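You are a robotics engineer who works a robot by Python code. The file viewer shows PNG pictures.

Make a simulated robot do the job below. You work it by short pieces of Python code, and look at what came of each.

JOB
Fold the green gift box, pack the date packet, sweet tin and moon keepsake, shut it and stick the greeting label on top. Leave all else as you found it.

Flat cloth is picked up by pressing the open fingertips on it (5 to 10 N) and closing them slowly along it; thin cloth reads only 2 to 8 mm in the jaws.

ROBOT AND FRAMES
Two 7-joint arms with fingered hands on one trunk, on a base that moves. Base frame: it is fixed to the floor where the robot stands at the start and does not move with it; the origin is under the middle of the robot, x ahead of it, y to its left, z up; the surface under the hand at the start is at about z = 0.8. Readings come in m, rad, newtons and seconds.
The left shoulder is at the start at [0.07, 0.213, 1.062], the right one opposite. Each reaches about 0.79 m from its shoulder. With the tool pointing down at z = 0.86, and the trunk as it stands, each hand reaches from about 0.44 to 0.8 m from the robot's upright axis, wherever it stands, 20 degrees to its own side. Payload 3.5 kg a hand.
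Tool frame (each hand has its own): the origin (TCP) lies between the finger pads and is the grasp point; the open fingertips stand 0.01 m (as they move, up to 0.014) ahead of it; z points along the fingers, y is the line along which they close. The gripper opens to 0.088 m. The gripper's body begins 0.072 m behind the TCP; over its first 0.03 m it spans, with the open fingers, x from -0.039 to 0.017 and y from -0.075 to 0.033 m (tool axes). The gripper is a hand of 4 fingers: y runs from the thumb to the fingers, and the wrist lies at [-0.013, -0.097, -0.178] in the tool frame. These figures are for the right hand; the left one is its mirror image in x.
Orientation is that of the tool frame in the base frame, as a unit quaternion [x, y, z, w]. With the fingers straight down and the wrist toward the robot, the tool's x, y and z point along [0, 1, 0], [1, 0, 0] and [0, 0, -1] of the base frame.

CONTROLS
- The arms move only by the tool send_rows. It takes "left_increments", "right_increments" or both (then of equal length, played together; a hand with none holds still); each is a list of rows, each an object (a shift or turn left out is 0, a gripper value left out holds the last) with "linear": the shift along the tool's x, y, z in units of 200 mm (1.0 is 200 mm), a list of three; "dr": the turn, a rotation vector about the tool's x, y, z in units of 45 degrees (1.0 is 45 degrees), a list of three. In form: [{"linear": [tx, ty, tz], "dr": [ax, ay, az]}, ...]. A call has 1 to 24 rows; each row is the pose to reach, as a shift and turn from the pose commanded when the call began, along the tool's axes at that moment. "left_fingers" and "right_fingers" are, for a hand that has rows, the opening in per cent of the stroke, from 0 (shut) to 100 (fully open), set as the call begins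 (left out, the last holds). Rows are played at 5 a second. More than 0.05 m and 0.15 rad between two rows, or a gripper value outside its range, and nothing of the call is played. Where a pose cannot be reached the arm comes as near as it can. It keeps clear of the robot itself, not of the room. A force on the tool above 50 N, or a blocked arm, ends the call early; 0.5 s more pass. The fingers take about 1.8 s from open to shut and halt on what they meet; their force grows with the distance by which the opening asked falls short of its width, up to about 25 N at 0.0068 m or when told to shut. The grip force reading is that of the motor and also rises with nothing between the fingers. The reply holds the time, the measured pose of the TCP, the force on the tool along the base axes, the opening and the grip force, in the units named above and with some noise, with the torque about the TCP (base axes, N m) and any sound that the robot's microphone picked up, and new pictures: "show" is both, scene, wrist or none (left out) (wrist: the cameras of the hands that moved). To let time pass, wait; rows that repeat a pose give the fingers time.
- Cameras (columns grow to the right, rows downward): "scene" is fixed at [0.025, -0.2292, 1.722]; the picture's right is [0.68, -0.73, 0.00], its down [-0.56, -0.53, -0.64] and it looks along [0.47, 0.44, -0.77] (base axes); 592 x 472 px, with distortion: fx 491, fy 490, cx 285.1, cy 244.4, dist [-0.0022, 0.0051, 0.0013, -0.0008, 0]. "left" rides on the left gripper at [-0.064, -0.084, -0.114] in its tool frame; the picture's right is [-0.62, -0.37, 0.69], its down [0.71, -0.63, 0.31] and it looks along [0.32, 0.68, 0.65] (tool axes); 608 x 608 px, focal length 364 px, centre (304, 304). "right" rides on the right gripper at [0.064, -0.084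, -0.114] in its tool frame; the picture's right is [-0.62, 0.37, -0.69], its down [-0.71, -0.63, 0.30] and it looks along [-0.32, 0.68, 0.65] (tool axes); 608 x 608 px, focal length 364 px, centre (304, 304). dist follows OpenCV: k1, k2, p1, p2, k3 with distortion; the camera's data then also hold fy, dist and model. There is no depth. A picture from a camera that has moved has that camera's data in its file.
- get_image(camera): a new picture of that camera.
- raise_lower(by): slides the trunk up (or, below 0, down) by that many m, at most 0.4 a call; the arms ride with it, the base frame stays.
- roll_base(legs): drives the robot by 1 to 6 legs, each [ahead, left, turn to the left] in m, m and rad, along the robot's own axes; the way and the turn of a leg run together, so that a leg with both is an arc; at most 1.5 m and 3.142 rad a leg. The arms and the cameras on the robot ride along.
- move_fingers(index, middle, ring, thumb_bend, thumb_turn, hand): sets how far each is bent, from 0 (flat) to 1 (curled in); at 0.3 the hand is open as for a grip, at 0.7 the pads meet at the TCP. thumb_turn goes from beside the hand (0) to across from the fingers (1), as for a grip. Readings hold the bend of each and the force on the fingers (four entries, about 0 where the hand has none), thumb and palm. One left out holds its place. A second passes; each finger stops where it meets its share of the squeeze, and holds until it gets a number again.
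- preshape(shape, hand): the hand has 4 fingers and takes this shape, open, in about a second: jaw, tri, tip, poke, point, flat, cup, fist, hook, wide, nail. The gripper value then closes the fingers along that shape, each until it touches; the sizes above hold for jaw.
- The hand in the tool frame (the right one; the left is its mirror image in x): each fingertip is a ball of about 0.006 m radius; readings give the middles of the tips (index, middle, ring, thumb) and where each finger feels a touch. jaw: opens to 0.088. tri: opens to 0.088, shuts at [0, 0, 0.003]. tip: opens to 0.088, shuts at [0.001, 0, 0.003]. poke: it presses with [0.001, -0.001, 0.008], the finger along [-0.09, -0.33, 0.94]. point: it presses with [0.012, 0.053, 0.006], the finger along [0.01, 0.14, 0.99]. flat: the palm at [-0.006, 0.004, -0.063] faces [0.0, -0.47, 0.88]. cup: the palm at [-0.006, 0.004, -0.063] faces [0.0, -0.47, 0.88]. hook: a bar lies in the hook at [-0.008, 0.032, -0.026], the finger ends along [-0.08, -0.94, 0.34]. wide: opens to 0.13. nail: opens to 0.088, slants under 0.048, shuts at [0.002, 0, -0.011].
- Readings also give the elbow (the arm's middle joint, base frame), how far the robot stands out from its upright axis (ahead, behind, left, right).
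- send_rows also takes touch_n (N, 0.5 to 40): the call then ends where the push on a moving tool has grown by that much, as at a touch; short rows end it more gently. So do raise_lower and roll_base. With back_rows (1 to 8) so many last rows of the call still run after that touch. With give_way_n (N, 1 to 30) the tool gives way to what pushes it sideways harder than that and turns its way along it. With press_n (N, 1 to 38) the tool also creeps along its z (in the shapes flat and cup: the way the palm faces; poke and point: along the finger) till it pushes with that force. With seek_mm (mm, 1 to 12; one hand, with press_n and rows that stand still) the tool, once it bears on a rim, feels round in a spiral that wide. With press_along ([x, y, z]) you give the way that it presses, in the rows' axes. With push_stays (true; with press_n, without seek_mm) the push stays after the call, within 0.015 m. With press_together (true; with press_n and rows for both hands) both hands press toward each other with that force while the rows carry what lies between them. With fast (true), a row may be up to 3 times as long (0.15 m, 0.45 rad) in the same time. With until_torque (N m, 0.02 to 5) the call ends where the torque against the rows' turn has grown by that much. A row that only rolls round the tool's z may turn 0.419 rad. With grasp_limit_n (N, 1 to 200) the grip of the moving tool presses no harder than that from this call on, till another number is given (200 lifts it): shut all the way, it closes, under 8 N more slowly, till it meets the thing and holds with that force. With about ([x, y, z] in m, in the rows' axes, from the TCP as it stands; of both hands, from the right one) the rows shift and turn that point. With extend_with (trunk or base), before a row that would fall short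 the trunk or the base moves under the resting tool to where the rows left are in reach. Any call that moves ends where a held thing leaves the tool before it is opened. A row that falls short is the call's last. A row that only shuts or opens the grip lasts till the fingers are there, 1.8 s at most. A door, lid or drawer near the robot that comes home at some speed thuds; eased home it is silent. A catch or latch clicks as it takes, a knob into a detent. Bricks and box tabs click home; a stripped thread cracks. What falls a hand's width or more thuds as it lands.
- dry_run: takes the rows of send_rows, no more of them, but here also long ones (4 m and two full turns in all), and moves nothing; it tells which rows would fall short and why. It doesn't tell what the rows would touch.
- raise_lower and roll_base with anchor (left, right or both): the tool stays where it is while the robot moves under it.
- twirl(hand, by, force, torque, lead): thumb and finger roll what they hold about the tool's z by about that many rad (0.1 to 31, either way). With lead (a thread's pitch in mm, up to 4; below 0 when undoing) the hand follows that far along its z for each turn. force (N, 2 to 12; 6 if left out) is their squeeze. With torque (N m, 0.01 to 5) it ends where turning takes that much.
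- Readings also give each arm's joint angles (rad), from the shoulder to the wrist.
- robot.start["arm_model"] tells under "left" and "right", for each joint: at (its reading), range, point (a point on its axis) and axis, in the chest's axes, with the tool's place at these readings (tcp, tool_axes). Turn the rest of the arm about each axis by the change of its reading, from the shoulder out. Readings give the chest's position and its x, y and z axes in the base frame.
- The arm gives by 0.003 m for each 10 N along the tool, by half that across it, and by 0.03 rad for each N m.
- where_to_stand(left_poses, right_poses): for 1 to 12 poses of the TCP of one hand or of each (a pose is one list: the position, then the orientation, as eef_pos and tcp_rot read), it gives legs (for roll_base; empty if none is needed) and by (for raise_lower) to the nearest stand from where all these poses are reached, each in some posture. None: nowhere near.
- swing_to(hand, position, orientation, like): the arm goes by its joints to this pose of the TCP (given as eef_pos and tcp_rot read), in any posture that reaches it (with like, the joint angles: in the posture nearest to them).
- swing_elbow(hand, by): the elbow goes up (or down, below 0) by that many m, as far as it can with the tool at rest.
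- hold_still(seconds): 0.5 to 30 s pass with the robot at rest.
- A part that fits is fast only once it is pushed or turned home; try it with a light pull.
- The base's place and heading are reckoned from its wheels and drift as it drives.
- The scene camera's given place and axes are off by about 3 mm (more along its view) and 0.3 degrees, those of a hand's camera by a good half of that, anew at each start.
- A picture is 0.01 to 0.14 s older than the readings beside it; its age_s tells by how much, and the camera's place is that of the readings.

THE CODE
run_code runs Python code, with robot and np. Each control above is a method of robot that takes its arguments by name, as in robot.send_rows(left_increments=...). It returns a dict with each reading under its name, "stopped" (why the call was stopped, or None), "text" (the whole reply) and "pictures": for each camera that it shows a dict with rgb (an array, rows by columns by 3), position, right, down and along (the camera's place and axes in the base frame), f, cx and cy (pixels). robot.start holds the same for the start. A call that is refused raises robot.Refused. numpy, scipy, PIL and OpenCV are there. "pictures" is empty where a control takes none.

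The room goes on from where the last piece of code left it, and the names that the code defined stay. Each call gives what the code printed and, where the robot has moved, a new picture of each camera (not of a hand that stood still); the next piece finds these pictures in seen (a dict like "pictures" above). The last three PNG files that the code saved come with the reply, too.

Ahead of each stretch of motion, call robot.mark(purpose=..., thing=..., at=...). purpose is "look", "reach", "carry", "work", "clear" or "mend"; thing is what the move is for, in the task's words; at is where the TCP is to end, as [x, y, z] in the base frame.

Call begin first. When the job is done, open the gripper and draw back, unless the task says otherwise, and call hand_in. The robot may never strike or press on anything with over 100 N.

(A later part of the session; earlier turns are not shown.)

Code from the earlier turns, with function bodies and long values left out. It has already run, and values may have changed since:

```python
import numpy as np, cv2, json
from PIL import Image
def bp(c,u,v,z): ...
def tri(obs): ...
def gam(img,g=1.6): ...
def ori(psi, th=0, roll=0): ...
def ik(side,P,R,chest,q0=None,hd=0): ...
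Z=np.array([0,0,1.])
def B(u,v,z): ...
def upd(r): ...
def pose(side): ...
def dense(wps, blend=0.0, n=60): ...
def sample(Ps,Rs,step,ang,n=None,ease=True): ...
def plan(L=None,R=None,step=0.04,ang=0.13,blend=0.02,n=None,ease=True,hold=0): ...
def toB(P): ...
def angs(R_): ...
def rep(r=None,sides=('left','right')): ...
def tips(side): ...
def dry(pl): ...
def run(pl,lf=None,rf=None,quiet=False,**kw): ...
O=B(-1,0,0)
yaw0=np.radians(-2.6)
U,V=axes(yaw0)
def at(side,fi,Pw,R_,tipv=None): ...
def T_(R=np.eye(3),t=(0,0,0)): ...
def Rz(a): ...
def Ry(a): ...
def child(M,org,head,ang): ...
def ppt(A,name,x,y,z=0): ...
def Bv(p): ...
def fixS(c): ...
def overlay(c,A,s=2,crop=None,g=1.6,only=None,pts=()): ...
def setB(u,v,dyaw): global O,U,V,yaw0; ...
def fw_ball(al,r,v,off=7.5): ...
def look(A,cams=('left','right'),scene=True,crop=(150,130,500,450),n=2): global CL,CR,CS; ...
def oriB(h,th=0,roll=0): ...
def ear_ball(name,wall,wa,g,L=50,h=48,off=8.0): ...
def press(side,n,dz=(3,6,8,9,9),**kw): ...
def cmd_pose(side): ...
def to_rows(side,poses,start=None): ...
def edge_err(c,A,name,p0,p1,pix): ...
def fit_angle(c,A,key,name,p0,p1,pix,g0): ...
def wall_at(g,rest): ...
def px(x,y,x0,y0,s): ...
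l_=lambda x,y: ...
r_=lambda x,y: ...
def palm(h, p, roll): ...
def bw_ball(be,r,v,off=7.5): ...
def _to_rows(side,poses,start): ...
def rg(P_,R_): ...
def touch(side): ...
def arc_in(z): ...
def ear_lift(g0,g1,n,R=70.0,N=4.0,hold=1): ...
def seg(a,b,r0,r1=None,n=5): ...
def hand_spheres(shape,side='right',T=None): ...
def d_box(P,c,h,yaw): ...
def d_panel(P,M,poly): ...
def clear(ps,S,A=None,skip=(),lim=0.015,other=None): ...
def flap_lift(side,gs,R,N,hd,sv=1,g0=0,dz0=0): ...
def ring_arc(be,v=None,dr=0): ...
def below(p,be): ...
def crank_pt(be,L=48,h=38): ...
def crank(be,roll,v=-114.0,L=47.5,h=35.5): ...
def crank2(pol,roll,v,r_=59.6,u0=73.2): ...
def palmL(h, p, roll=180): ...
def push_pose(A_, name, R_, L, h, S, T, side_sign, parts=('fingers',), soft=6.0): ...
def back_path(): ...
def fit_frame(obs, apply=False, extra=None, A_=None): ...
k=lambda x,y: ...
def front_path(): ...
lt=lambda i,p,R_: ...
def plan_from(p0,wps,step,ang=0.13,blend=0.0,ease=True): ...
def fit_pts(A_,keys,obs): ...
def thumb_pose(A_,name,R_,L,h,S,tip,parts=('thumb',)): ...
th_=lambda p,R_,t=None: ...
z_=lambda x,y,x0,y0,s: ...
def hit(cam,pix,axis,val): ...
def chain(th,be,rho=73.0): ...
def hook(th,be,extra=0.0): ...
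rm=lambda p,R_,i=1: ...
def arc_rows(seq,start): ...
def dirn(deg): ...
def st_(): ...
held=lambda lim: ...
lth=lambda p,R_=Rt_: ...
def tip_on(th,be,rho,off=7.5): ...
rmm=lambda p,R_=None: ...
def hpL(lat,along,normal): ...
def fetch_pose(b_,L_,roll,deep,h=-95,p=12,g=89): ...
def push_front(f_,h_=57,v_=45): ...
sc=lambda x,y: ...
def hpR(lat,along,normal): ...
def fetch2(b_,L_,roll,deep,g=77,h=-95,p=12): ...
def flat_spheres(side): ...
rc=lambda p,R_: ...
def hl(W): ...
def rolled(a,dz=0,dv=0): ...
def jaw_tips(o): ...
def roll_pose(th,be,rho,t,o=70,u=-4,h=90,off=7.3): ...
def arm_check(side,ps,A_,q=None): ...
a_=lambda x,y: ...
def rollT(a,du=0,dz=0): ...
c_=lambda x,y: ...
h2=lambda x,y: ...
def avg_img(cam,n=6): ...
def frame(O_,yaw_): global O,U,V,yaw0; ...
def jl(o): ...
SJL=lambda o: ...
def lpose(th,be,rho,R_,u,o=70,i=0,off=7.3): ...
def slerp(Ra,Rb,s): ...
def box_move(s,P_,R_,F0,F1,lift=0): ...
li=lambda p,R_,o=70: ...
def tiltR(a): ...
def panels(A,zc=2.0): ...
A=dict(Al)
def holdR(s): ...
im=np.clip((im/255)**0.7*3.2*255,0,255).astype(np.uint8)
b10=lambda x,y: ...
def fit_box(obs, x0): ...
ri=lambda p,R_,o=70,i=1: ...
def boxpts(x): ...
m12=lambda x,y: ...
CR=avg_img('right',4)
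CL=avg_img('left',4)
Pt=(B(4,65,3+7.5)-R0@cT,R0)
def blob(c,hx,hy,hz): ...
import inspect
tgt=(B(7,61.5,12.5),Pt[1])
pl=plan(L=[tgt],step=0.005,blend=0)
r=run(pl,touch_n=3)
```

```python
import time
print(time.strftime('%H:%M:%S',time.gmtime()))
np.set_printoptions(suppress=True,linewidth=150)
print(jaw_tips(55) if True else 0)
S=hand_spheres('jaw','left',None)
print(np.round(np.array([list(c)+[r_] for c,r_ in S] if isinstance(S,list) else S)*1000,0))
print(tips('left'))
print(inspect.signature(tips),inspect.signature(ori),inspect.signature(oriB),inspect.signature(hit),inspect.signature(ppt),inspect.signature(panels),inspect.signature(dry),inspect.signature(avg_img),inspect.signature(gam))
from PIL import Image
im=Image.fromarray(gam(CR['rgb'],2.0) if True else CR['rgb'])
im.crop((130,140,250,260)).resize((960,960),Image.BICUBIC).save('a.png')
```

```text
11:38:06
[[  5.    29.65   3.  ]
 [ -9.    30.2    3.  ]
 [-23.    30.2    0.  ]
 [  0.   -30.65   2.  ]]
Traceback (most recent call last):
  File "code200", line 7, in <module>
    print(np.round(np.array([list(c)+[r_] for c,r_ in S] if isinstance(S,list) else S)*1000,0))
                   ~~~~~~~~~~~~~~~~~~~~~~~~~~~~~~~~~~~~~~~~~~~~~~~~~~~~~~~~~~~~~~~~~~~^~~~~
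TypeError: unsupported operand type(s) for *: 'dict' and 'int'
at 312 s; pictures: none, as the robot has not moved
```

```python
print(type(S), list(S.keys())[:60] if isinstance(S,dict) else S)
for k_,v_ in S.items(): print(k_, v_ if not isinstance(v_,tuple) else (np.round(np.array(v_[0])*1000),np.round(v_[1]*1000,1)))
print(tips('left'))
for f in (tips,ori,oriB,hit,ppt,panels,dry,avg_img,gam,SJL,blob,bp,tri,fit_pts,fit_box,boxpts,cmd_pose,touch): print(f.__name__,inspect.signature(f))
from PIL import Image
```

```text
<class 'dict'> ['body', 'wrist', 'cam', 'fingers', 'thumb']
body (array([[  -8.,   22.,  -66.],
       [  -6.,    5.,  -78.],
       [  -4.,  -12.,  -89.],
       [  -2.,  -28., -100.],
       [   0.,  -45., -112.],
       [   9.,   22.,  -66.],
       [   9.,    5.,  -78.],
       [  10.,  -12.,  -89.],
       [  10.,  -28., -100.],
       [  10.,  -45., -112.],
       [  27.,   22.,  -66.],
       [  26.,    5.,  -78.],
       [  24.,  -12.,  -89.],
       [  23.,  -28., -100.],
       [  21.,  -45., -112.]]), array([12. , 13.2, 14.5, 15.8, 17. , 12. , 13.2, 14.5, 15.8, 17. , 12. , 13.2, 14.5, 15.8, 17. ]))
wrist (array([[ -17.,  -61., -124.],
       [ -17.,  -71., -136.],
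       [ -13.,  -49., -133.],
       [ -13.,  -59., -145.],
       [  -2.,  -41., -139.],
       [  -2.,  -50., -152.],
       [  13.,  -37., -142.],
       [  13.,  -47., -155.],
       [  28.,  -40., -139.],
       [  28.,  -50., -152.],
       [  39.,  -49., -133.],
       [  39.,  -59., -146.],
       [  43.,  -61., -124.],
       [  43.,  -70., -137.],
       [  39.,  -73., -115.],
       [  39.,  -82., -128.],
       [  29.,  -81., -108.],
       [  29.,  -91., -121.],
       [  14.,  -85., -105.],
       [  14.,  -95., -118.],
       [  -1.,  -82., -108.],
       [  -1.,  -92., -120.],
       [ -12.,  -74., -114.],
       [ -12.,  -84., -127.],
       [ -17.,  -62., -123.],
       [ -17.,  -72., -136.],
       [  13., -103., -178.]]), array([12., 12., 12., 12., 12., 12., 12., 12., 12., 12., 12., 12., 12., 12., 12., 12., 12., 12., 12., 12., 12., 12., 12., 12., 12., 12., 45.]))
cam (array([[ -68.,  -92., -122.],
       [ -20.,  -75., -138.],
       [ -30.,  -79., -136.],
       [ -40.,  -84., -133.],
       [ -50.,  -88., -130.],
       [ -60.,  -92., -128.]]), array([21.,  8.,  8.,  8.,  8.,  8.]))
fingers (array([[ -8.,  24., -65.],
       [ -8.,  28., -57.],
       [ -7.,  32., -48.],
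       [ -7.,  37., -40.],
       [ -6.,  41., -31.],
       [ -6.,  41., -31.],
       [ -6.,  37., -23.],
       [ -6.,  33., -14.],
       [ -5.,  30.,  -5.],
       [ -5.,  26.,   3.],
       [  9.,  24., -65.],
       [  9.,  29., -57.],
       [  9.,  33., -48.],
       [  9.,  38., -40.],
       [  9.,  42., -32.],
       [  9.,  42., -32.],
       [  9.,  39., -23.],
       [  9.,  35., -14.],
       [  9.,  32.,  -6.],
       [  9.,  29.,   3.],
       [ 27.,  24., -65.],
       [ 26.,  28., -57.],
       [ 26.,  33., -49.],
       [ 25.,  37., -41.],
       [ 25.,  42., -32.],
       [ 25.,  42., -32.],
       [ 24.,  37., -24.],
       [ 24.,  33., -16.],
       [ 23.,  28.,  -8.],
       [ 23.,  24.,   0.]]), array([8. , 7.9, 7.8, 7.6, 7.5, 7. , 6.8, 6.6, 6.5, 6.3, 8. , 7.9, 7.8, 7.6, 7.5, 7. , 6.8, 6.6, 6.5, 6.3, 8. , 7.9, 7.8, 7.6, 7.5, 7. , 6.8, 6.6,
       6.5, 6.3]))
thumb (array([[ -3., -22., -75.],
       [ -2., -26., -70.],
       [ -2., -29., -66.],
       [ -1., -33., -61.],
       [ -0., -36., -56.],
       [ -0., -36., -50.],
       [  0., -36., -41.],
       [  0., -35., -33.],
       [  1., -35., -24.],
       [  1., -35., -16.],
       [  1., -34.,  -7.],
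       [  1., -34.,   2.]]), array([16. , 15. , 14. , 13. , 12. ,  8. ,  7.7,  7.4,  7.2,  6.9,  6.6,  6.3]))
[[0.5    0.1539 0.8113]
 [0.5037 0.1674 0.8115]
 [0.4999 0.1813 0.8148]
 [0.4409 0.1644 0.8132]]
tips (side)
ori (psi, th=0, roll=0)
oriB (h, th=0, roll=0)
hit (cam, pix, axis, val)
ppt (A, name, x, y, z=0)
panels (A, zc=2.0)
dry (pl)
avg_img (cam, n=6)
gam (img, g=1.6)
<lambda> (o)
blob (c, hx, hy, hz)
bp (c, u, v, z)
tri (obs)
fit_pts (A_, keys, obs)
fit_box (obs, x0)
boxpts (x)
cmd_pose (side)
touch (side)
at 312 s; pictures: none, as the robot has not moved
```

```python
print(type(CR), CR.keys())
CR_wait=CR
im=Image.fromarray(gam(CR['rgb'],2.0))
im.crop((130,140,250,260)).resize((960,960),Image.BICUBIC).save('a.png')
look(A,cams=('left',),scene=False)
im=Image.fromarray(gam(CL['rgb'],1.6))
im.crop((130,280,430,520)).resize((1200,960),Image.BICUBIC).save('c.png')
im=Image.fromarray(gam(CR['rgb'],2.0))
im.crop((130,140,250,260)).resize((960,960),Image.BICUBIC).save('a.png')
P=panels(A)
print(type(P)); 
print({k_:(type(v_),len(v_)) for k_,v_ in P.items()})
print(P['dr'])
```

```text
<class 'dict'> dict_keys(['position', 'right', 'down', 'along', 'f', 'cx', 'cy', 'age_s', 'rgb', 't'])
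<class 'dict'>
{'base': (<class 'tuple'>, 2), 'slot0': (<class 'tuple'>, 2), 'slot1': (<class 'tuple'>, 2), 'slot2': (<class 'tuple'>, 2), 'slot3': (<class 'tuple'>, 2), 'f': (<class 'tuple'>, 2), 'b': (<class 'tuple'>, 2), 'efr': (<class 'tuple'>, 2), 'efl': (<class 'tuple'>, 2), 'ebl': (<class 'tuple'>, 2), 'ebr': (<class 'tuple'>, 2), 'sl': (<class 'tuple'>, 2), 'tl': (<class 'tuple'>, 2), 'il': (<class 'tuple'>, 2), 'sr': (<class 'tuple'>, 2), 'tr': (<class 'tuple'>, 2), 'ir': (<class 'tuple'>, 2), 'lid': (<class 'tuple'>, 2), 'tuck': (<class 'tuple'>, 2), 'dl': (<class 'tuple'>, 2), 'dr': (<class 'tuple'>, 2)}
(array([[   0.    ,    0.0523,   -0.9986,   79.5573],
       [  -1.    ,    0.    ,    0.    , -106.    ],
       [   0.    ,    0.9986,    0.0523,   74.3234],
       [   0.    ,    0.    ,    0.    ,    1.    ]]), [(0, 2), (15, 6), (33, 17), (48, 36), (64, 63), (64, 116), (0, 138)])
at 312 s; pictures: c.png, a.png
```

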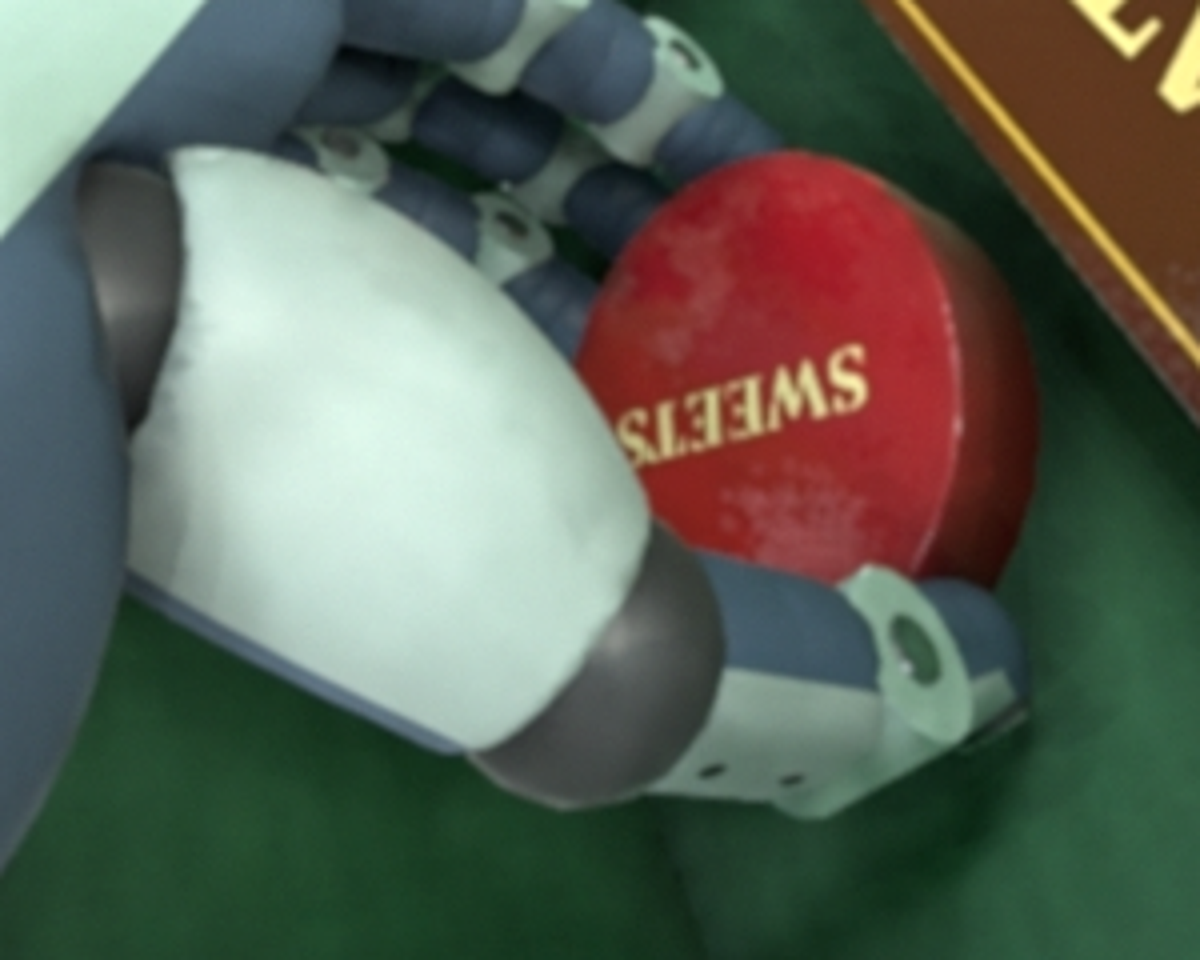

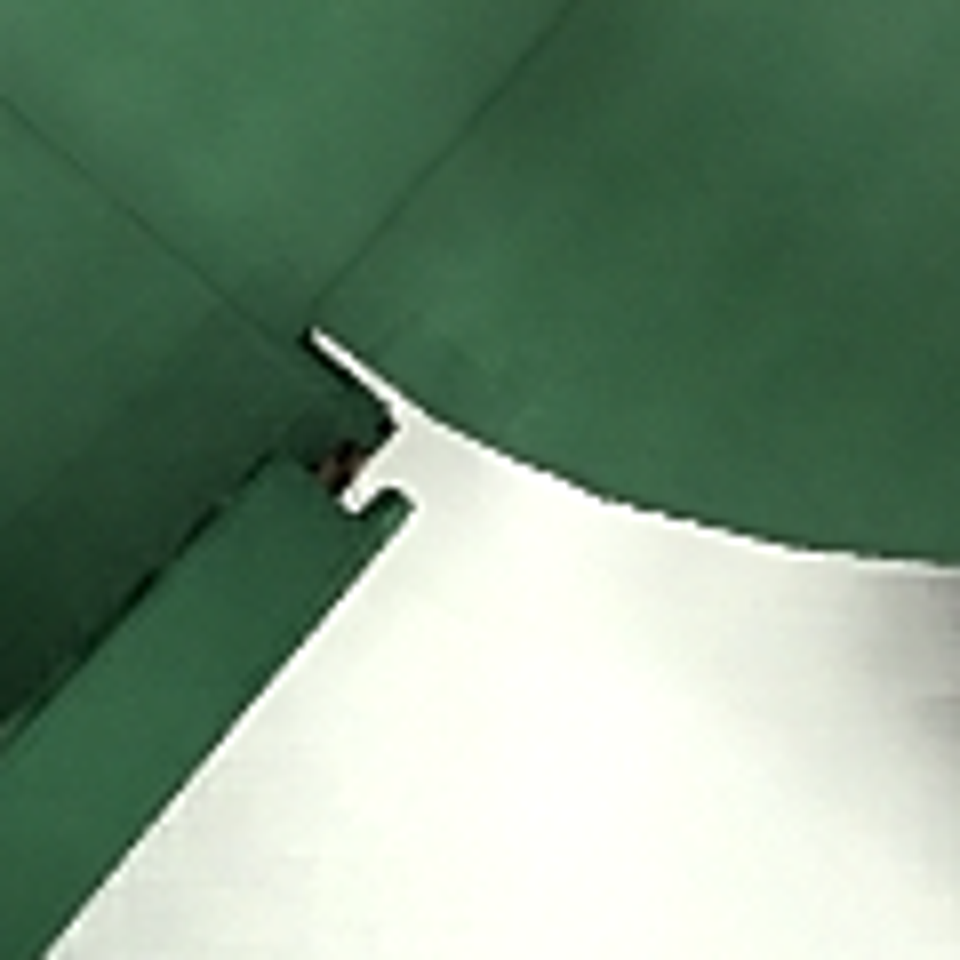

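```python
pL,RL=pose('left')
def tool_hit(c,px,x0=0.0,P=None):
    p,R=P
    d=np.array(c['along'])+np.array(c['right'])*(px[0]-c['cx'])/c['f']+np.array(c['down'])*(px[1]-c['cy'])/c['f']
    o=R.T@(np.array(c['position'])-p); d=R.T@d
    t=(x0-o[0])/d[0]
    return (o+t*d)*1000,t*1000
for nm,(x,y),x0 in (('mcp',(592,665),0),('mid',(780,685),0),('ip',(880,690),0),('ip pin',(915,655),-0.0075),('tip',(960,645),0.001)):
    q,t=tool_hit(CL,(130+x/4,280+y/4),x0,(pL,RL)); print(nm,np.round(q,1),round(t,1), 'mm/px4',round(t/364/4,3))
print(np.round((tips('left')-pL)@RL*1000,1))
# lid corner seen from right cam
print(np.round(hit(CR,(130+305/8,140+328/8),2,74.5),1), np.round(hit(CR,(130+412/8,140+505/8),2,73),1), np.round(hit(CR,(130+278/8,140+455/8),2,75),1))
print(np.round(hit(CR,(130+45/8,140+958/8),2,73),1),np.round(hit(CR,(0,421),2,73),1))
```

```text
mcp [  0.  -37.7 -42.5] 97.3 mm/px4 0.067
mid [  0.  -38.4 -23.7] 109.2 mm/px4 0.075
ip [  0.  -38.3 -11.4] 117.3 mm/px4 0.081
ip pin [ -7.5 -40.4 -16.7] 109.9 mm/px4 0.076
tip [  1.  -32.4   6.1] 133.1 mm/px4 0.091
[[ -4.7  26.1   3.4]
 [  9.1  28.7   3.2]
 [ 22.7  23.8  -0. ]
 [  1.1 -33.7   1.5]]
[  83.1 -110.8   74.5] [  78.7 -122.9   73. ] [  72.3 -114.6   75. ]
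[  32.  -122.8   73. ] [ -49.3 -121.5   73. ]
at 312 s; pictures: none, as the robot has not moved
```

```python
Onew=B(2.0,-2.7,0); frame(Onew,yaw0)
print(O,np.degrees(yaw0), B(0,0,0))
def Rside(s,h,tau=0,rho=0):
    h,tau=np.radians(h),np.radians(tau)
    z=np.cos(tau)*(np.cos(h)*U-s*np.sin(h)*V)-np.sin(tau)*Z
    y=np.sin(h)*U+s*np.cos(h)*V
    x=np.cross(y,z); R=np.c_[x,y,z]
    if rho:
        from scipy.spatial.transform import Rotation as Ro
        R=R@Ro.from_rotvec([0,0,np.radians(rho)*s]).as_matrix()
    return R
def thumb_pose(s,uvz,R,o):
    t=jaw_tips(o)[3]/1000.
    return (B(uvz[0],s*uvz[1],uvz[2])-R@t,R)
print(Rside(1,40), np.linalg.det(Rside(1,40)), np.linalg.det(Rside(-1,40)))
for tau in (0,15,30):
    out={}
    for s,side in ((1,'left'),(-1,'right')):
        wps=[(B(5,s*62,130),oriB(0)) if s==1 else pose('right'), thumb_pose(s,(105,190,169),Rside(s,38,tau),55), thumb_pose(s,(30,115,169),Rside(s,60,tau),55), thumb_pose(s,(45,75,169),Rside(s,85,tau),30)]
        ps=plan_from(pose(side),wps,0.04)
        print(tau,side,len(ps))
        print(arm_check(side,ps,A))
```

```text
ht 19
[  -7. -189.  122.] q [ 2.4  -0.01  0.69  2.2   0.84  0.26  0.71] err 0.0000 0.000 elbow [-177. -291.  543.] wrist [-110. -183.  297.] dr 174
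[   5. -191.  126.] q [2.39 0.04 0.67 2.22 0.81 0.36 0.76] err 0.0000 0.000 elbow [-175. -307.  541.] wrist [-109. -197.  294.] dr 173
[  16. -194.  131.] q [2.38 0.09 0.64 2.24 0.79 0.46 0.82] err 0.0000 0.000 elbow [-172. -321.  538.] wrist [-108. -210.  290.] dr 171
[  28. -196.  135.] q [2.36 0.13 0.62 2.24 0.77 0.56 0.87] err 0.0000 0.000 elbow [-168. -334.  533.] wrist [-107. -221.  284.] dr 169
[  40. -198.  139.] q [2.34 0.17 0.6  2.24 0.74 0.67 0.93] err 0.0000 0.000 elbow [-164. -346.  526.] wrist [-106. -230.  277.] dr 167
[  52. -201.  144.] q [2.31 0.21 0.58 2.24 0.71 0.77 0.98] err 0.0000 0.000 elbow [-159. -357.  518.] wrist [-104. -238.  268.] dr 164
[  64. -203.  148.] q [2.27 0.24 0.57 2.23 0.68 0.87 1.03] err 0.0000 0.000 elbow [-154. -366.  508.] wrist [-101. -244.  258.] dr 161
[  76. -206.  152.] q [2.23 0.27 0.56 2.21 0.65 0.97 1.08] err 0.0000 0.000 elbow [-149. -374.  497.] wrist [ -98. -248.  248.] dr 157
[  88. -208.  157.] q [2.19 0.29 0.56 2.18 0.62 1.06 1.12] err 0.0000 0.000 elbow [-143. -381.  486.] wrist [ -94. -251.  237.] dr 151
[ 100. -211.  161.] q [2.14 0.31 0.56 2.14 0.58 1.14 1.17] err 0.0000 0.000 elbow [-138. -386.  473.] wrist [ -89. -251.  225.] dr 145
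[ 111. -213.  166.] q [2.09 0.32 0.57 2.1  0.54 1.22 1.21] err 0.0000 0.000 elbow [-132. -390.  460.] wrist [ -82. -250.  214.] dr 138
[ 121. -213.  170.] q [2.05 0.32 0.57 2.06 0.49 1.29 1.26] err 0.0000 0.000 elbow [-128. -389.  450.] wrist [ -77. -247.  203.] dr 131
[  99. -186.  170.] q [2.17 0.06 0.33 2.13 0.26 1.29 1.36] err 0.0000 0.000 elbow [-133. -321.  484.] wrist [ -93. -244.  203.] dr 140
[  77. -159.  170.] q [ 2.25 -0.27  0.12  2.18  0.04  1.32  1.52] err 0.0000 0.000 elbow [-153. -231.  495.] wrist [-106. -240.  203.] dr 149
[  56. -132.  170.] q [ 2.11 -0.37 -0.23  2.16 -1.24  1.31  0.53] err 0.0000 0.001 elbow [-139. -210.  457.] wrist [-115. -235.  203.] dr 156
[  58. -116.  170.] q [ 2.05 -0.36 -0.3   2.07 -1.43  1.18  0.37] err 0.0000 0.000 elbow [-132. -215.  444.] wrist [ -98. -241.  203.] dr 143
[  61. -101.  170.] q [ 2.04 -0.32 -0.3   1.99 -1.44  1.04  0.35] err 0.0000 0.000 elbow [-127. -226.  442.] wrist [ -79. -244.  203.] dr 127
[ 63. -86. 170.] q [ 2.02 -0.31 -0.31  1.89 -1.44  0.91  0.37] err 0.0000 0.000 elbow [-124. -230.  437.] wrist [ -57. -245.  203.] dr 109
[ 65. -79. 170.] q [ 2.01 -0.31 -0.32  1.83 -1.44  0.86  0.39] err 0.0000 0.000 elbow [-123. -231.  435.] wrist [ -47. -245.  203.] dr 101
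[ 2.0055 -0.3075 -0.3201  1.8336 -1.4361  0.8604  0.3906]
30 left 21
[10. 62. 36.] q [ 2.26 -0.17  0.01  2.14 -0.04  0.54  0.1 ] err 0.0000 0.000 elbow [-150.   63.  502.] wrist [-86.  80. 214.] lid 136
[ 8. 62. 76.] q [ 2.4  -0.18  0.03  2.2  -0.03  0.45  0.14] err 0.0000 0.000 elbow [-176.   61.  535.] wrist [-89.  78. 253.] lid 141
[  6.  62. 115.] q [ 2.55 -0.18  0.05  2.24 -0.02  0.35  0.17] err 0.0000 0.000 elbow [-206.   59.  564.] wrist [-91.  76. 293.] tuck 145
[ 12.  71. 132.] q [ 2.59 -0.13  0.02  2.26 -0.04  0.34  0.19] err 0.0000 0.000 elbow [-215.   75.  574.] wrist [-91.  89. 307.] tuck 144
[ 23.  85. 136.] q [ 2.57 -0.05 -0.03  2.25 -0.08  0.4   0.19] err 0.0000 0.000 elbow [-210.  102.  573.] wrist [-89. 110. 304.] tuck 141
[ 34. 100. 140.] q [ 2.55  0.04 -0.07  2.24 -0.13  0.45  0.2 ] err 0.0000 0.000 elbow [-206.  128.  570.] wrist [-87. 131. 300.] tuck 139
[ 45. 114. 144.] q [ 2.54  0.12 -0.11  2.23 -0.17  0.49  0.21] err 0.0000 0.000 elbow [-203.  153.  565.] wrist [-86. 150. 295.] tuck 141
[ 56. 128. 147.] q [ 2.52  0.2  -0.14  2.21 -0.22  0.53  0.22] err 0.0000 0.000 elbow [-202.  177.  558.] wrist [-84. 167. 289.] dl 140
[ 67. 143. 151.] q [ 2.5   0.28 -0.16  2.18 -0.26  0.57  0.24] err 0.0000 0.000 elbow [-202.  199.  550.] wrist [-82. 183. 283.] dl 137
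[ 78. 157. 155.] q [ 2.48  0.35 -0.18  2.15 -0.3   0.6   0.28] err 0.0000 0.000 elbow [-202.  219.  541.] wrist [-80. 197. 276.] dl 133
[ 89. 172. 159.] q [ 2.46  0.41 -0.19  2.12 -0.33  0.63  0.32] err 0.0000 0.000 elbow [-202.  237.  532.] wrist [-77. 209. 269.] dl 130
[100. 186. 162.] q [ 2.44  0.47 -0.18  2.09 -0.36  0.66  0.37] err 0.0000 0.000 elbow [-203.  252.  521.] wrist [-73. 220. 262.] dl 128
[111. 200. 166.] q [ 2.42  0.52 -0.17  2.05 -0.38  0.69  0.43] err 0.0000 0.000 elbow [-204.  266.  511.] wrist [-69. 229. 255.] dl 127
[122. 215. 170.] q [ 2.39  0.57 -0.15  2.01 -0.38  0.72  0.5 ] err 0.0000 0.000 elbow [-204.  278.  500.] wrist [-64. 237. 248.] dl 125
[101. 188. 170.] q [ 2.4   0.61 -0.19  2.08 -0.55  0.67  0.3 ] err 0.0000 0.000 elbow [-211.  287.  498.] wrist [-81. 233. 248.] dl 134
[ 79. 160. 170.] q [ 2.41  0.64 -0.21  2.13 -0.67  0.6   0.12] err 0.0000 0.000 elbow [-217.  296.  495.] wrist [-96. 228. 248.] dl 144
[ 56. 133. 170.] q [ 2.42  0.66 -0.22  2.19 -0.75  0.51 -0.02] err 0.0000 0.000 elbow [-220.  301.  493.] wrist [-108.  222.  248.] dl 153
[ 58. 117. 170.] q [ 2.39  0.65 -0.2   2.12 -0.78  0.38 -0.04] err 0.0000 0.000 elbow [-214.  298.  490.] wrist [-93. 227. 248.] dl 142
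[ 61. 101. 170.] q [ 2.35  0.63 -0.18  2.05 -0.8   0.25 -0.04] err 0.0000 0.000 elbow [-206.  293.  486.] wrist [-76. 229. 248.] dl 127
[ 63.  85. 170.] q [ 2.31  0.61 -0.14  1.96 -0.83  0.12 -0.04] err 0.0000 0.000 elbow [-196.  286.  480.] wrist [-56. 230. 248.] dl 111
[ 65.  78. 170.] q [ 2.29  0.6  -0.12  1.92 -0.84  0.06 -0.04] err 0.0000 0.000 elbow [-191.  283.  477.] wrist [-46. 230. 248.] dl 104
[ 2.2854  0.5977 -0.1219  1.9166 -0.8403  0.0642 -0.0363]
30 right 17
[  -6. -189.  123.] q [ 2.4  -0.01  0.69  2.2   0.84  0.25  0.71] err 0.0000 0.000 elbow [-177. -290.  543.] wrist [-108. -183.  298.] dr 173
[   8. -192.  128.] q [2.39 0.04 0.67 2.2  0.82 0.33 0.77] err 0.0000 0.000 elbow [-175. -305.  541.] wrist [-105. -195.  296.] dr 169
[  23. -195.  133.] q [2.38 0.08 0.65 2.2  0.81 0.41 0.84] err 0.0000 0.000 elbow [-172. -318.  538.] wrist [-101. -206.  294.] dr 166
[  37. -198.  138.] q [2.37 0.12 0.63 2.2  0.79 0.49 0.9 ] err 0.0000 0.000 elbow [-169. -329.  534.] wrist [ -97. -215.  290.] dr 162
[  51. -201.  144.] q [2.34 0.15 0.61 2.19 0.78 0.57 0.97] err 0.0000 0.000 elbow [-165. -339.  529.] wrist [ -93. -223.  285.] dr 157
[  65. -204.  149.] q [2.32 0.17 0.6  2.18 0.77 0.65 1.05] err 0.0000 0.000 elbow [-161. -347.  522.] wrist [ -88. -229.  279.] dr 153
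[  80. -206.  154.] q [2.29 0.19 0.59 2.15 0.76 0.73 1.13] err 0.0000 0.000 elbow [-156. -353.  515.] wrist [ -83. -234.  272.] dr 147
[  94. -209.  159.] q [2.26 0.21 0.59 2.13 0.77 0.8  1.22] err 0.0000 0.000 elbow [-151. -357.  506.] wrist [ -78. -237.  264.] dr 141
[ 108. -212.  165.] q [2.22 0.22 0.6  2.09 0.78 0.87 1.32] err 0.0000 0.000 elbow [-145. -360.  496.] wrist [ -71. -238.  256.] dr 134
[ 122. -215.  170.] q [2.17 0.23 0.62 2.05 0.81 0.93 1.42] err 0.0000 0.000 elbow [-139. -362.  485.] wrist [ -64. -238.  248.] dr 125
[ 101. -188.  170.] q [2.21 0.23 0.58 2.13 0.63 0.98 1.27] err 0.0000 0.000 elbow [-144. -362.  494.] wrist [ -81. -233.  248.] dr 134
[  78. -160.  170.] q [2.25 0.22 0.53 2.19 0.39 1.   1.08] err 0.0000 0.000 elbow [-149. -360.  502.] wrist [ -96. -229.  248.] dr 144
[  56. -133.  170.] q [2.27 0.2  0.47 2.23 0.12 1.01 0.84] err 0.0000 0.000 elbow [-151. -357.  507.] wrist [-108. -222.  248.] dr 153
[  58. -117.  170.] q [ 2.25  0.22  0.39  2.18 -0.21  0.9   0.52] err 0.0000 0.000 elbow [-149. -367.  501.] wrist [ -93. -227.  248.] dr 141
[  61. -101.  170.] q [ 2.22  0.24  0.35  2.11 -0.38  0.75  0.34] err 0.0000 0.000 elbow [-145. -372.  493.] wrist [ -75. -229.  248.] dr 127
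[ 63. -85. 170.] q [ 2.19  0.24  0.34  2.03 -0.47  0.6   0.25] err 0.0000 0.000 elbow [-141. -372.  485.] wrist [ -55. -230.  248.] dr 111
[ 65. -78. 170.] q [ 2.18  0.23  0.34  1.99 -0.51  0.53  0.22] err 0.0000 0.000 elbow [-139. -370.  482.] wrist [ -46. -230.  248.] dr 103
[ 2.1762  0.2339  0.338   1.9857 -0.5053  0.5297  0.2191]
at 312 s; pictures: none, as the robot has not moved
```

```python
TAU=25.; ct=np.cos(np.radians(TAU))
def thumb2d(o):   # (y,z) in tool, relative to TCP, projected
    yt=jaw_tips(o)[3][1]; d=yt+33.7
    return np.array([[-37.7+0.45*d,-42.5*ct],[-40+0.78*d,-17*ct],[yt,1.5*ct]]),np.array([9,8.,6.3])
def fing2d(o):
    yt=jaw_tips(o)[1][1]
    return np.array([[42+0.5*(yt-28),-31*ct],[yt,3*ct]]),np.array([7.5,6.3])
def ax2(h):
    h=np.radians(h); return np.array([[np.sin(h),np.cos(h)],[np.cos(h),-np.sin(h)]])  # rows y,z in (u,v)
def dense(Pn,rr,n=12):
    out=[];r2=[]
    for i in range(len(Pn)-1):
        for t in np.linspace(0,1,n,endpoint=(i==len(Pn)-2)):
            out.append(Pn[i]*(1-t)+Pn[i+1]*t); r2.append(rr[i]*(1-t)+rr[i+1]*t)
    return np.array(out),np.array(r2)
def contact(Pw,rr,a,b):
    ab=b-a; t=np.clip((Pw-a)@ab/(ab@ab),0,1); Q=a+t[:,None]*ab; d=np.linalg.norm(Pw-Q,axis=1)
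    i=np.argmin(d-rr); n=(Q[i]-Pw[i])/d[i]
    return d[i]-rr[i]-1.5,n,Q[i]-1.5*n,t[i],i
UL0=84.0
def design(o=58,bias=14,gs=np.arange(0,121,1.0),hf=lambda g:np.interp(g,[0,30,120],[42,42,85]),ulf=None):
    Pn,rr=dense(*thumb2d(o),n=40)
    h=hf(0); Aq=ax2(h)
    ul=UL0-bias
    edge=np.array([ul,106+62.5])
    # edge touches the knuckle with normal 30 deg forward of inward
    n=np.array([-np.sin(np.radians(28)),-np.cos(np.radians(28))])
    T=edge-n*(8+1.5)-thumb2d(o)[0][1]@Aq
    out=[(0,h,T.copy(),ul)]
    def geo(g,ul): g=np.radians(g); a=np.array([ul,106.]); return a,a+62.5*np.array([-np.sin(g),np.cos(g)])
    gp=0
    for g in gs[1:]:
        a,b=geo(gp,ul); gap,n,c,t,i=contact(T+Pn@Aq,rr,a,b)
        cl=(c-T)@Aq.T
        dg=np.radians(g-gp); Rm=np.array([[np.cos(dg),-np.sin(dg)],[np.sin(dg),np.cos(dg)]])
        ul2=UL0-bias if ulf is None else ulf(g)
        c2=np.array([ul2,106.])+Rm@(c-a); ul=ul2
        h=hf(g); Aq=ax2(h); T=c2-cl@Aq
        a,b=geo(g,ul); gap,n,c,t,i=contact(T+Pn@Aq,rr,a,b); T=T+n*gap
        out.append((g,h,T.copy(),ul,t*62.5)); gp=g
    return out
D_=design()
for e in D_[::10]:
    Aq=ax2(e[1]); print(e[0],round(e[1]),'TCP',np.round(e[2],1),'thumb',np.round(e[2]+thumb2d(58)[0][2]@Aq,1),'fing',np.round(e[2]+fing2d(58)[0][1]@Aq,1),np.round(e[3:],1))
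def sim(path,mu=1.0,off=(0,0),g0=0,kl=0.008,sub=60,kk=0.002,verbose=False):
    # path rows (u,v,h,o)
    ul=UL0; g=g0; rest=g0; gmax=0; ft={}; log=[]
    prev=None
    for j in range(len(path)-1):
        L=np.linalg.norm(path[j+1][:2]-path[j][:2])+0.5*abs(path[j+1][2]-path[j][2])+0.5*abs(path[j+1][3]-path[j][3])
        N=max(5,int(L*sub/4))
        for s_ in range(N):
            w=path[j]+(path[j+1]-path[j])*(s_+1)/N
            T=w[:2]+off; Aq=ax2(w[2])
            bodies={'t':dense(*thumb2d(w[3]),n=10),'f':dense(*fing2d(w[3]),n=10)}
            W={k_:T+b_[0]@Aq for k_,b_ in bodies.items()}
            if prev is None: prev=(W,w[2],ul,g)
            Wp,hp,ulp,gp=prev
            ulp,gp=ul,g
            for it in range(4):
                gr=np.radians(g); a=np.array([ul,106.]); b=a+62.5*np.array([-np.sin(gr),np.cos(gr)])
                rest_=max(rest,0.72*(g-30)+g0) if g>30 else rest
                Fq=np.array([-kl*(ul-UL0),-kk*1000*(g-rest_)])   # N, Nmm
                K=np.diag([kl+0.02,(kk*1000*57.3+150)]); Fq-=np.array([0.02*(ul-ulp),150*np.radians(g-gp)])
                nf={}; info={}
                for k_ in W:
                    for pn,(aa,bb) in (('flap',(a,b)),('lid',(a,a+np.array([0,-100.])))):
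                        gap,n,c,t,i=contact(W[k_],bodies[k_][1],aa,bb)
                        if gap>=0: continue
                        tg=np.array([-n[1],n[0]]); rc=c-a
                        J=np.array([[1,-rc[1]],[0,rc[0]]]) if pn=='flap' else np.array([[1,0],[0,0.]])
                        fn=-1.2*gap
                        rr_=c-W[k_][i]; dh=-np.radians(w[2]-hp)
                        dhand=W[k_][i]-Wp[k_][i]+dh*np.array([-rr_[1],rr_[0]])
                        rel=(dhand-J@np.array([ul-ulp,np.radians(g-gp)]))@tg
                        f_=ft.get((k_,pn),0)+1.2*rel; stick=abs(f_)<=mu*fn; f_=np.clip(f_,-mu*fn,mu*fn)
                        nf[(k_,pn)]=f_; info[k_+pn]=(round(fn,1),round(f_,1),round(t*62.5))
                        Fq+=J.T@(fn*n+f_*tg); K+=1.2*J.T@J
                dq=np.linalg.solve(K,Fq); ul+=dq[0]; g+=np.degrees(dq[1])
            ft=nf; rest=rest_; gmax=max(gmax,g); prev=(W,w[2],ul,g)
        log.append((round(ul,1),round(g,1),round(rest,1),info))
        if verbose: print(np.round(path[j+1],1),log[-1])
    return log
```

```text
0 42 TCP [111.8 195.3] thumb [ 91.4 170.6] fing [134.9 216.9] [70.]
10.0 42 TCP [100.7 194.5] thumb [ 80.3 169.8] fing [123.8 216.1] [70.  62.5]
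20.0 42 TCP [ 89.9 191.7] thumb [ 69.5 167.1] fing [113.  213.4] [70.  62.5]
30.0 42 TCP [ 79.8 187.3] thumb [ 59.4 162.6] fing [102.9 208.9] [70.  62.5]
40.0 47 TCP [ 72.6 177.7] thumb [ 50.3 154.8] fing [ 97.5 197.3] [70.  62.5]
50.0 52 TCP [ 66.4 166.5] thumb [ 42.3 145.6] fing [ 92.8 184. ] [70.  62.5]
60.0 56 TCP [ 61.4 154. ] thumb [ 35.6 135.2] fing [ 89.1 169.2] [70.  62.4]
70.0 61 TCP [ 59.8 144.6] thumb [ 32.5 128. ] fing [ 88.7 157.4] [70.  42.8]
80.0 66 TCP [ 59.4 135.1] thumb [ 30.8 120.8] fing [ 89.3 145.5] [70.  41.2]
90.0 71 TCP [ 60.2 125.7] thumb [ 30.5 113.8] fing [ 90.8 133.5] [70.  39.5]
100.0 75 TCP [ 61.9 116.4] thumb [ 31.3 107.1] fing [ 93.1 121.7] [70.  37.9]
110.0 80 TCP [ 64.5 107.7] thumb [ 33.2 100.9] fing [ 96.  110.4] [70.  36.3]
120.0 85 TCP [67.8 99.6] thumb [36.1 95.4] fing [99.4 99.6] [70.  34.7]
at 312 s; pictures: none, as the robot has not moved
```

```python
OA=52
D_=design(o=OA,bias=14,ulf=lambda g:np.interp(g,[0,40,120],[70,70,76]))
pA=[np.r_[e[2],e[1],OA] for e in D_[::10]]
st=pA[0]+np.array([22,0,0,0])
def endpose(g,r,h=85,ul=76):
    # thumb tip on flap at r, finger on lid back
    gr=np.radians(g); tt=np.array([ul,106])+r*np.array([-np.sin(gr),np.cos(gr)])+7.8*np.array([np.cos(gr),np.sin(gr)])
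    best=None
    for o in np.arange(5,60,0.5):
        Aq=ax2(h); T=tt-thumb2d(o)[0][2]@Aq; f=T+fing2d(o)[0][1]@Aq
        if best is None or abs(f[0]-ul-7.8)<best[0]: best=(abs(f[0]-ul-7.8),np.r_[T,h,o],f)
    return best[1]
for g_,r_ in ((145,33),(150,33),(150,38),(155,33)): print(g_,r_,np.round(endpose(g_,r_),1))
pE=endpose(151,35)
path=np.array([st]+pA+[pA[-1]+(pE-pA[-1])*t for t in (0.33,0.66,1)])
log=sim(path,verbose=True,sub=40)
for mu in (1.0,0.6,0.4):
    for off in ((3,0),(-3,0),(0,3),(0,-3)):
        log=sim(path,mu=mu,off=np.array(off),g0=-1,sub=24)
        print(mu,off,'ul',[l[0] for l in log[::2]],'g',[round(l[1]) for l in log[::2]],'end',log[-1][:3])
```

```text
145 33 [67.4 86.3 85.  23. ]
150 33 [68.6 84.1 85.  21. ]
150 38 [67.2 79.8 85.  23.5]
155 33 [69.5 82.  85.  18. ]
[110.4 193.8  42.   52. ] (np.float64(73.3), np.float64(2.8), 0, {'tflap': (np.float64(0.1), np.float64(-0.1), 62)})
[ 99.3 193.   42.   52. ] (np.float64(66.5), np.float64(6.6), 0, {'tflap': (np.float64(0.7), np.float64(0.2), 62)})
[ 88.6 190.3  42.   52. ] (np.float64(66.6), np.float64(16.5), 0, {'tflap': (np.float64(1.3), np.float64(0.5), 62)})
[ 78.5 185.8  42.   52. ] (np.float64(67.7), np.float64(27.4), 0, {'tflap': (np.float64(1.6), np.float64(0.6), 62)})
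[ 71.2 176.3  46.8  52. ] (np.float64(68.7), np.float64(38.2), np.float64(5.9), {'tflap': (np.float64(1.4), np.float64(0.6), 62)})
[ 65.6 165.2  51.6  52. ] (np.float64(70.1), np.float64(48.7), np.float64(13.5), {'tflap': (np.float64(1.3), np.float64(0.6), 62)})
[ 61.2 152.9  56.3  52. ] (np.float64(71.2), np.float64(58.9), np.float64(20.8), {'tflap': (np.float64(1.2), np.float64(0.6), 62)})
[ 60.  143.2  61.1  52. ] (np.float64(72.9), np.float64(68.2), np.float64(27.5), {'tflap': (np.float64(1.9), np.float64(0.7), 43)})
[ 60.3 134.   65.9  52. ] (np.float64(74.3), np.float64(78.0), np.float64(34.6), {'tflap': (np.float64(2.1), np.float64(0.4), 42)})
[ 61.7 124.8  70.7  52. ] (np.float64(75.8), np.float64(87.4), np.float64(41.4), {'tflap': (np.float64(2.2), np.float64(0.0), 42)})
[ 64.2 115.8  75.4  52. ] (np.float64(77.3), np.float64(96.5), np.float64(47.9), {'tflap': (np.float64(2.4), np.float64(-0.3), 41)})
[ 67.4 107.3  80.2  52. ] (np.float64(79.0), np.float64(105.1), np.float64(54.1), {'tflap': (np.float64(2.5), np.float64(-0.7), 40)})
[71.4 99.5 85.  52. ] (np.float64(80.9), np.float64(113.2), np.float64(59.9), {'tflap': (np.float64(2.7), np.float64(-1.2), 40)})
[70.4 93.7 85.  41.9] (np.float64(82.1), np.float64(121.4), np.float64(65.8), {'tflap': (np.float64(2.8), np.float64(-1.7), 39)})
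[69.4 87.9 85.  31.9] (np.float64(82.1), np.float64(130.5), np.float64(72.3), {'tflap': (np.float64(2.9), np.float64(-2.0), 39), 'flid': (np.float64(0.4), np.float64(0.4), 12)})
[68.3 81.9 85.  21.5] (np.float64(78.1), np.float64(143.7), np.float64(81.9), {'tflap': (np.float64(3.3), np.float64(-0.5), 37), 'flid': (np.float64(2.4), np.float64(2.4), 16)})
1.0 (3, 0) ul [np.float64(74.7), np.float64(68.8), np.float64(71.4), np.float64(74.0), np.float64(72.9), np.float64(76.3), np.float64(80.0), np.float64(81.3)] g [1, 16, 38, 59, 76, 97, 115, 134] end (np.float64(80.3), np.float64(144.8), np.float64(81.6))
1.0 (-3, 0) ul [np.float64(70.1), np.float64(63.5), np.float64(65.7), np.float64(68.2), np.float64(71.2), np.float64(74.2), np.float64(77.8), np.float64(79.0)] g [3, 16, 38, 59, 78, 96, 113, 130] end (np.float64(75.1), np.float64(143.7), np.float64(80.8))
1.0 (0, 3) ul [np.float64(81.3), np.float64(76.3), np.float64(80.5), np.float64(83.0), np.float64(84.8), np.float64(88.0), np.float64(92.4), np.float64(85.2)] g [0, 15, 39, 61, 78, 92, 105, 124] end (np.float64(80.3), np.float64(137.9), np.float64(76.7))
1.0 (0, -3) ul [np.float64(69.4), np.float64(62.7), np.float64(64.8), np.float64(67.6), np.float64(63.1), np.float64(66.2), np.float64(69.0), np.float64(80.7)] g [3, 17, 38, 60, 78, 103, 126, 135] end (np.float64(77.5), np.float64(147.2), np.float64(83.4))
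0.6 (3, 0) ul [np.float64(74.7), np.float64(68.9), np.float64(71.5), np.float64(74.1), np.float64(73.5), np.float64(76.8), np.float64(80.4), np.float64(86.3)] g [1, 16, 38, 59, 76, 97, 115, 129] end (np.float64(82.3), np.float64(142.2), np.float64(79.8))
0.6 (-3, 0) ul [np.float64(70.2), np.float64(63.6), np.float64(65.8), np.float64(68.3), np.float64(71.2), np.float64(74.2), np.float64(77.9), np.float64(80.5)] g [3, 16, 38, 59, 78, 96, 113, 129] end (np.float64(76.4), np.float64(142.1), np.float64(79.7))
0.6 (0, 3) ul [np.float64(81.3), np.float64(76.4), np.float64(80.5), np.float64(82.7), np.float64(84.6), np.float64(87.8), np.float64(92.1), np.float64(84.4)] g [0, 15, 39, 61, 78, 92, 105, 125] end (np.float64(79.5), np.float64(138.8), np.float64(77.3))
0.6 (0, -3) ul [np.float64(69.5), np.float64(60.4), np.float64(49.7), np.float64(18.3), np.float64(13.3), np.float64(15.6), np.float64(24.5), np.float64(24.8)] g [3, 15, 28, 18, 14, 9, 5, 2] end (np.float64(25.2), np.float64(1.1), np.float64(-0.8))
0.4 (3, 0) ul [np.float64(74.8), np.float64(58.8), np.float64(40.3), np.float64(20.4), np.float64(16.3), np.float64(18.9), np.float64(28.0), np.float64(28.0)] g [1, 9, 17, 17, 14, 9, 5, 3] end (np.float64(28.4), np.float64(1.5), -1)
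0.4 (-3, 0) ul [np.float64(70.3), np.float64(63.7), np.float64(49.9), np.float64(22.4), np.float64(16.1), np.float64(17.4), np.float64(22.2), np.float64(23.6)] g [3, 17, 28, 24, 20, 16, 6, 8] end (np.float64(23.4), np.float64(6.5), np.float64(3.9))
0.4 (0, 3) ul [np.float64(81.4), np.float64(76.4), np.float64(80.5), np.float64(81.6), np.float64(28.7), np.float64(24.1), np.float64(27.5), np.float64(28.2)] g [0, 15, 39, 61, 32, 27, 23, 21] end (np.float64(28.7), np.float64(21.2), np.float64(21.3))
0.4 (0, -3) ul [np.float64(69.5), np.float64(53.2), np.float64(39.4), np.float64(16.6), np.float64(12.5), np.float64(15.3), np.float64(24.5), np.float64(24.7)] g [3, 10, 21, 17, 13, 9, 5, 2] end (np.float64(25.2), np.float64(0.9), -1)
at 312 s; pictures: none, as the robot has not moved
```

```python
def design(o=58,bias=14,gs=np.arange(0,121,1.0),hf=None,ulf=None,back=0):
    Pn,rr=dense(*thumb2d(o),n=40)
    h=hf(0); Aq=ax2(h)
    ul=UL0-bias
    edge=np.array([ul,106+62.5])
    ra=np.radians(h+3 if back>0 else h-8)
    n=np.array([-np.sin(ra),-np.cos(ra)])
    t2=thumb2d(o)[0]; base=t2[1]+(t2[0]-t2[1])/np.linalg.norm(t2[0]-t2[1])*back
    T=edge-n*(8+1.5)-base@Aq
    out=[(0,h,T.copy(),ul)]
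    def geo(g,ul): g=np.radians(g); a=np.array([ul,106.]); return a,a+62.5*np.array([-np.sin(g),np.cos(g)])
    gp=0
    for g in gs[1:]:
        a,b=geo(gp,ul); gap,n,c,t,i=contact(T+Pn@Aq,rr,a,b)
        cl=(c-T)@Aq.T
        dg=np.radians(g-gp); Rm=np.array([[np.cos(dg),-np.sin(dg)],[np.sin(dg),np.cos(dg)]])
        ul2=ulf(g)
        c2=np.array([ul2,106.])+Rm@(c-a); ul=ul2
        h=hf(g); Aq=ax2(h); T=c2-cl@Aq
        a,b=geo(g,ul); gap,n,c,t,i=contact(T+Pn@Aq,rr,a,b); T=T+n*gap
        out.append((g,h,T.copy(),ul,t*62.5)); gp=g
    return out
for h0,back in ((34,3),(30,6),(26,8)):
    D_=design(o=OA,bias=14,back=back,hf=lambda g:np.interp(g,[0,45,75,120],[h0,h0,52,85]),ulf=lambda g:np.interp(g,[0,40,120],[70,70,74]))
    pA=[np.r_[e[2],e[1],OA] for e in D_[::10]]
    for i,p_ in enumerate(pA): p_[1]-=np.interp(i,[0,1,3,12],[0,0.5,2,3.5])
    st=pA[0]+np.array([24,0,0,0]); rE=D_[-1][4]+2
    pE=endpose(156,rE)+np.array([0,-2,0,-2])
    path=np.array([st]+pA+[pA[-1]+(pE-pA[-1])*t for t in (0.33,0.66,1)])
    print('h0',h0,'r',rE,'pE',np.round(pE,1))
    for mu in (1.0,0.5):
        for off in ((0,0),(0,2),(0,-2),(3,0)):
            log=sim(path,mu=mu,off=np.array(off),g0=-1,sub=16)
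            print(mu,off,'ul',[int(l[0]) for l in log[::2]],'g',[round(l[1]) for l in log[::2]],'end',[float(x) for x in log[-1][:3]])
```

```text
h0 34 r 30.786026987867817 pE [70.3 81.6 85.  14.5]
1.0 (0, 0) ul [72, 69, 70, 71, 72, 74, 76, 81] g [2, 19, 41, 61, 81, 101, 118, 135] end [77.3, 151.1, 86.2]
1.0 (0, 2) ul [74, 71, 73, 74, 75, 78, 81, 83] g [2, 19, 41, 61, 79, 97, 113, 131] end [78.5, 147.2, 83.4]
1.0 (0, -2) ul [69, 66, 68, 68, 69, 70, 72, 82] g [3, 19, 41, 62, 83, 105, 124, 137] end [77.3, 152.8, 87.4]
1.0 (3, 0) ul [74, 71, 73, 73, 75, 77, 80, 84] g [2, 19, 41, 61, 81, 101, 118, 135] end [80.2, 151.2, 86.3]
0.5 (0, 0) ul [72, 69, 70, 49, 26, 23, 28, 31] g [2, 19, 41, 47, 35, 22, 14, 14] end [31.3, 15.9, 13.8]
0.5 (0, 2) ul [74, 69, 71, 51, 23, 23, 28, 31] g [2, 17, 40, 47, 30, 22, 14, 13] end [31.9, 15.9, 13.2]
0.5 (0, -2) ul [70, 64, 66, 48, 25, 22, 27, 30] g [3, 18, 40, 48, 36, 22, 14, 14] end [30.7, 15.6, 14.1]
0.5 (3, 0) ul [74, 72, 73, 51, 23, 26, 31, 34] g [2, 19, 41, 46, 28, 22, 14, 14] end [34.2, 15.1, 13.0]
h0 30 r 27.89397108555954 pE [70.8 84.2 85.  13. ]
1.0 (0, 0) ul [72, 68, 70, 71, 73, 75, 78, 81] g [2, 19, 41, 61, 81, 100, 116, 135] end [77.3, 150.0, 85.4]
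1.0 (0, 2) ul [74, 71, 74, 75, 77, 79, 82, 84] g [1, 19, 41, 61, 80, 96, 111, 129] end [79.1, 144.9, 81.7]
1.0 (0, -2) ul [69, 65, 66, 67, 69, 71, 73, 82] g [3, 19, 41, 61, 83, 105, 123, 135] end [77.5, 151.9, 86.7]
1.0 (3, 0) ul [74, 71, 73, 74, 75, 77, 80, 83] g [2, 19, 41, 61, 81, 100, 117, 135] end [80.3, 150.1, 85.5]
0.5 (0, 0) ul [72, 68, 70, 53, 29, 24, 31, 33] g [2, 19, 41, 50, 36, 18, 17, 16] end [33.2, 17.9, 16.0]
0.5 (0, 2) ul [74, 70, 72, 55, 30, 25, 32, 33] g [1, 18, 40, 49, 35, 21, 17, 16] end [33.9, 18.0, 15.6]
0.5 (0, -2) ul [69, 65, 67, 50, 27, 25, 30, 32] g [3, 19, 41, 48, 36, 22, 16, 16] end [32.5, 17.6, 15.9]
0.5 (3, 0) ul [74, 69, 70, 55, 27, 28, 34, 36] g [2, 17, 40, 49, 30, 22, 16, 15] end [36.2, 17.5, 15.3]
h0 26 r 26.00920242095078 pE [71.4 85.9 85.  12.5]
1.0 (0, 0) ul [71, 68, 70, 70, 72, 75, 78, 80] g [2, 19, 41, 61, 81, 100, 116, 134] end [77.7, 148.7, 84.5]
1.0 (0, 2) ul [75, 72, 74, 75, 75, 78, 81, 84] g [1, 18, 41, 61, 79, 96, 111, 128] end [79.1, 143.8, 80.9]
1.0 (0, -2) ul [68, 64, 66, 67, 65, 68, 71, 82] g [3, 19, 41, 61, 81, 105, 125, 135] end [77.8, 150.7, 85.9]
1.0 (3, 0) ul [74, 70, 73, 73, 75, 78, 81, 83] g [2, 19, 41, 61, 81, 100, 116, 134] end [80.6, 148.8, 84.5]
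0.5 (0, 0) ul [72, 68, 70, 55, 30, 27, 33, 34] g [2, 19, 41, 51, 36, 20, 18, 17] end [34.6, 18.9, 17.2]
0.5 (0, 2) ul [75, 72, 74, 58, 32, 27, 34, 35] g [1, 19, 41, 51, 36, 21, 19, 17] end [35.3, 18.8, 17.3]
0.5 (0, -2) ul [68, 64, 66, 53, 29, 27, 32, 34] g [3, 19, 41, 51, 36, 22, 18, 17] end [33.9, 18.6, 17.0]
0.5 (3, 0) ul [74, 71, 73, 59, 33, 30, 36, 37] g [2, 19, 41, 52, 35, 20, 18, 17] end [37.6, 18.8, 17.1]
at 312 s; pictures: none, as the robot has not moved
```

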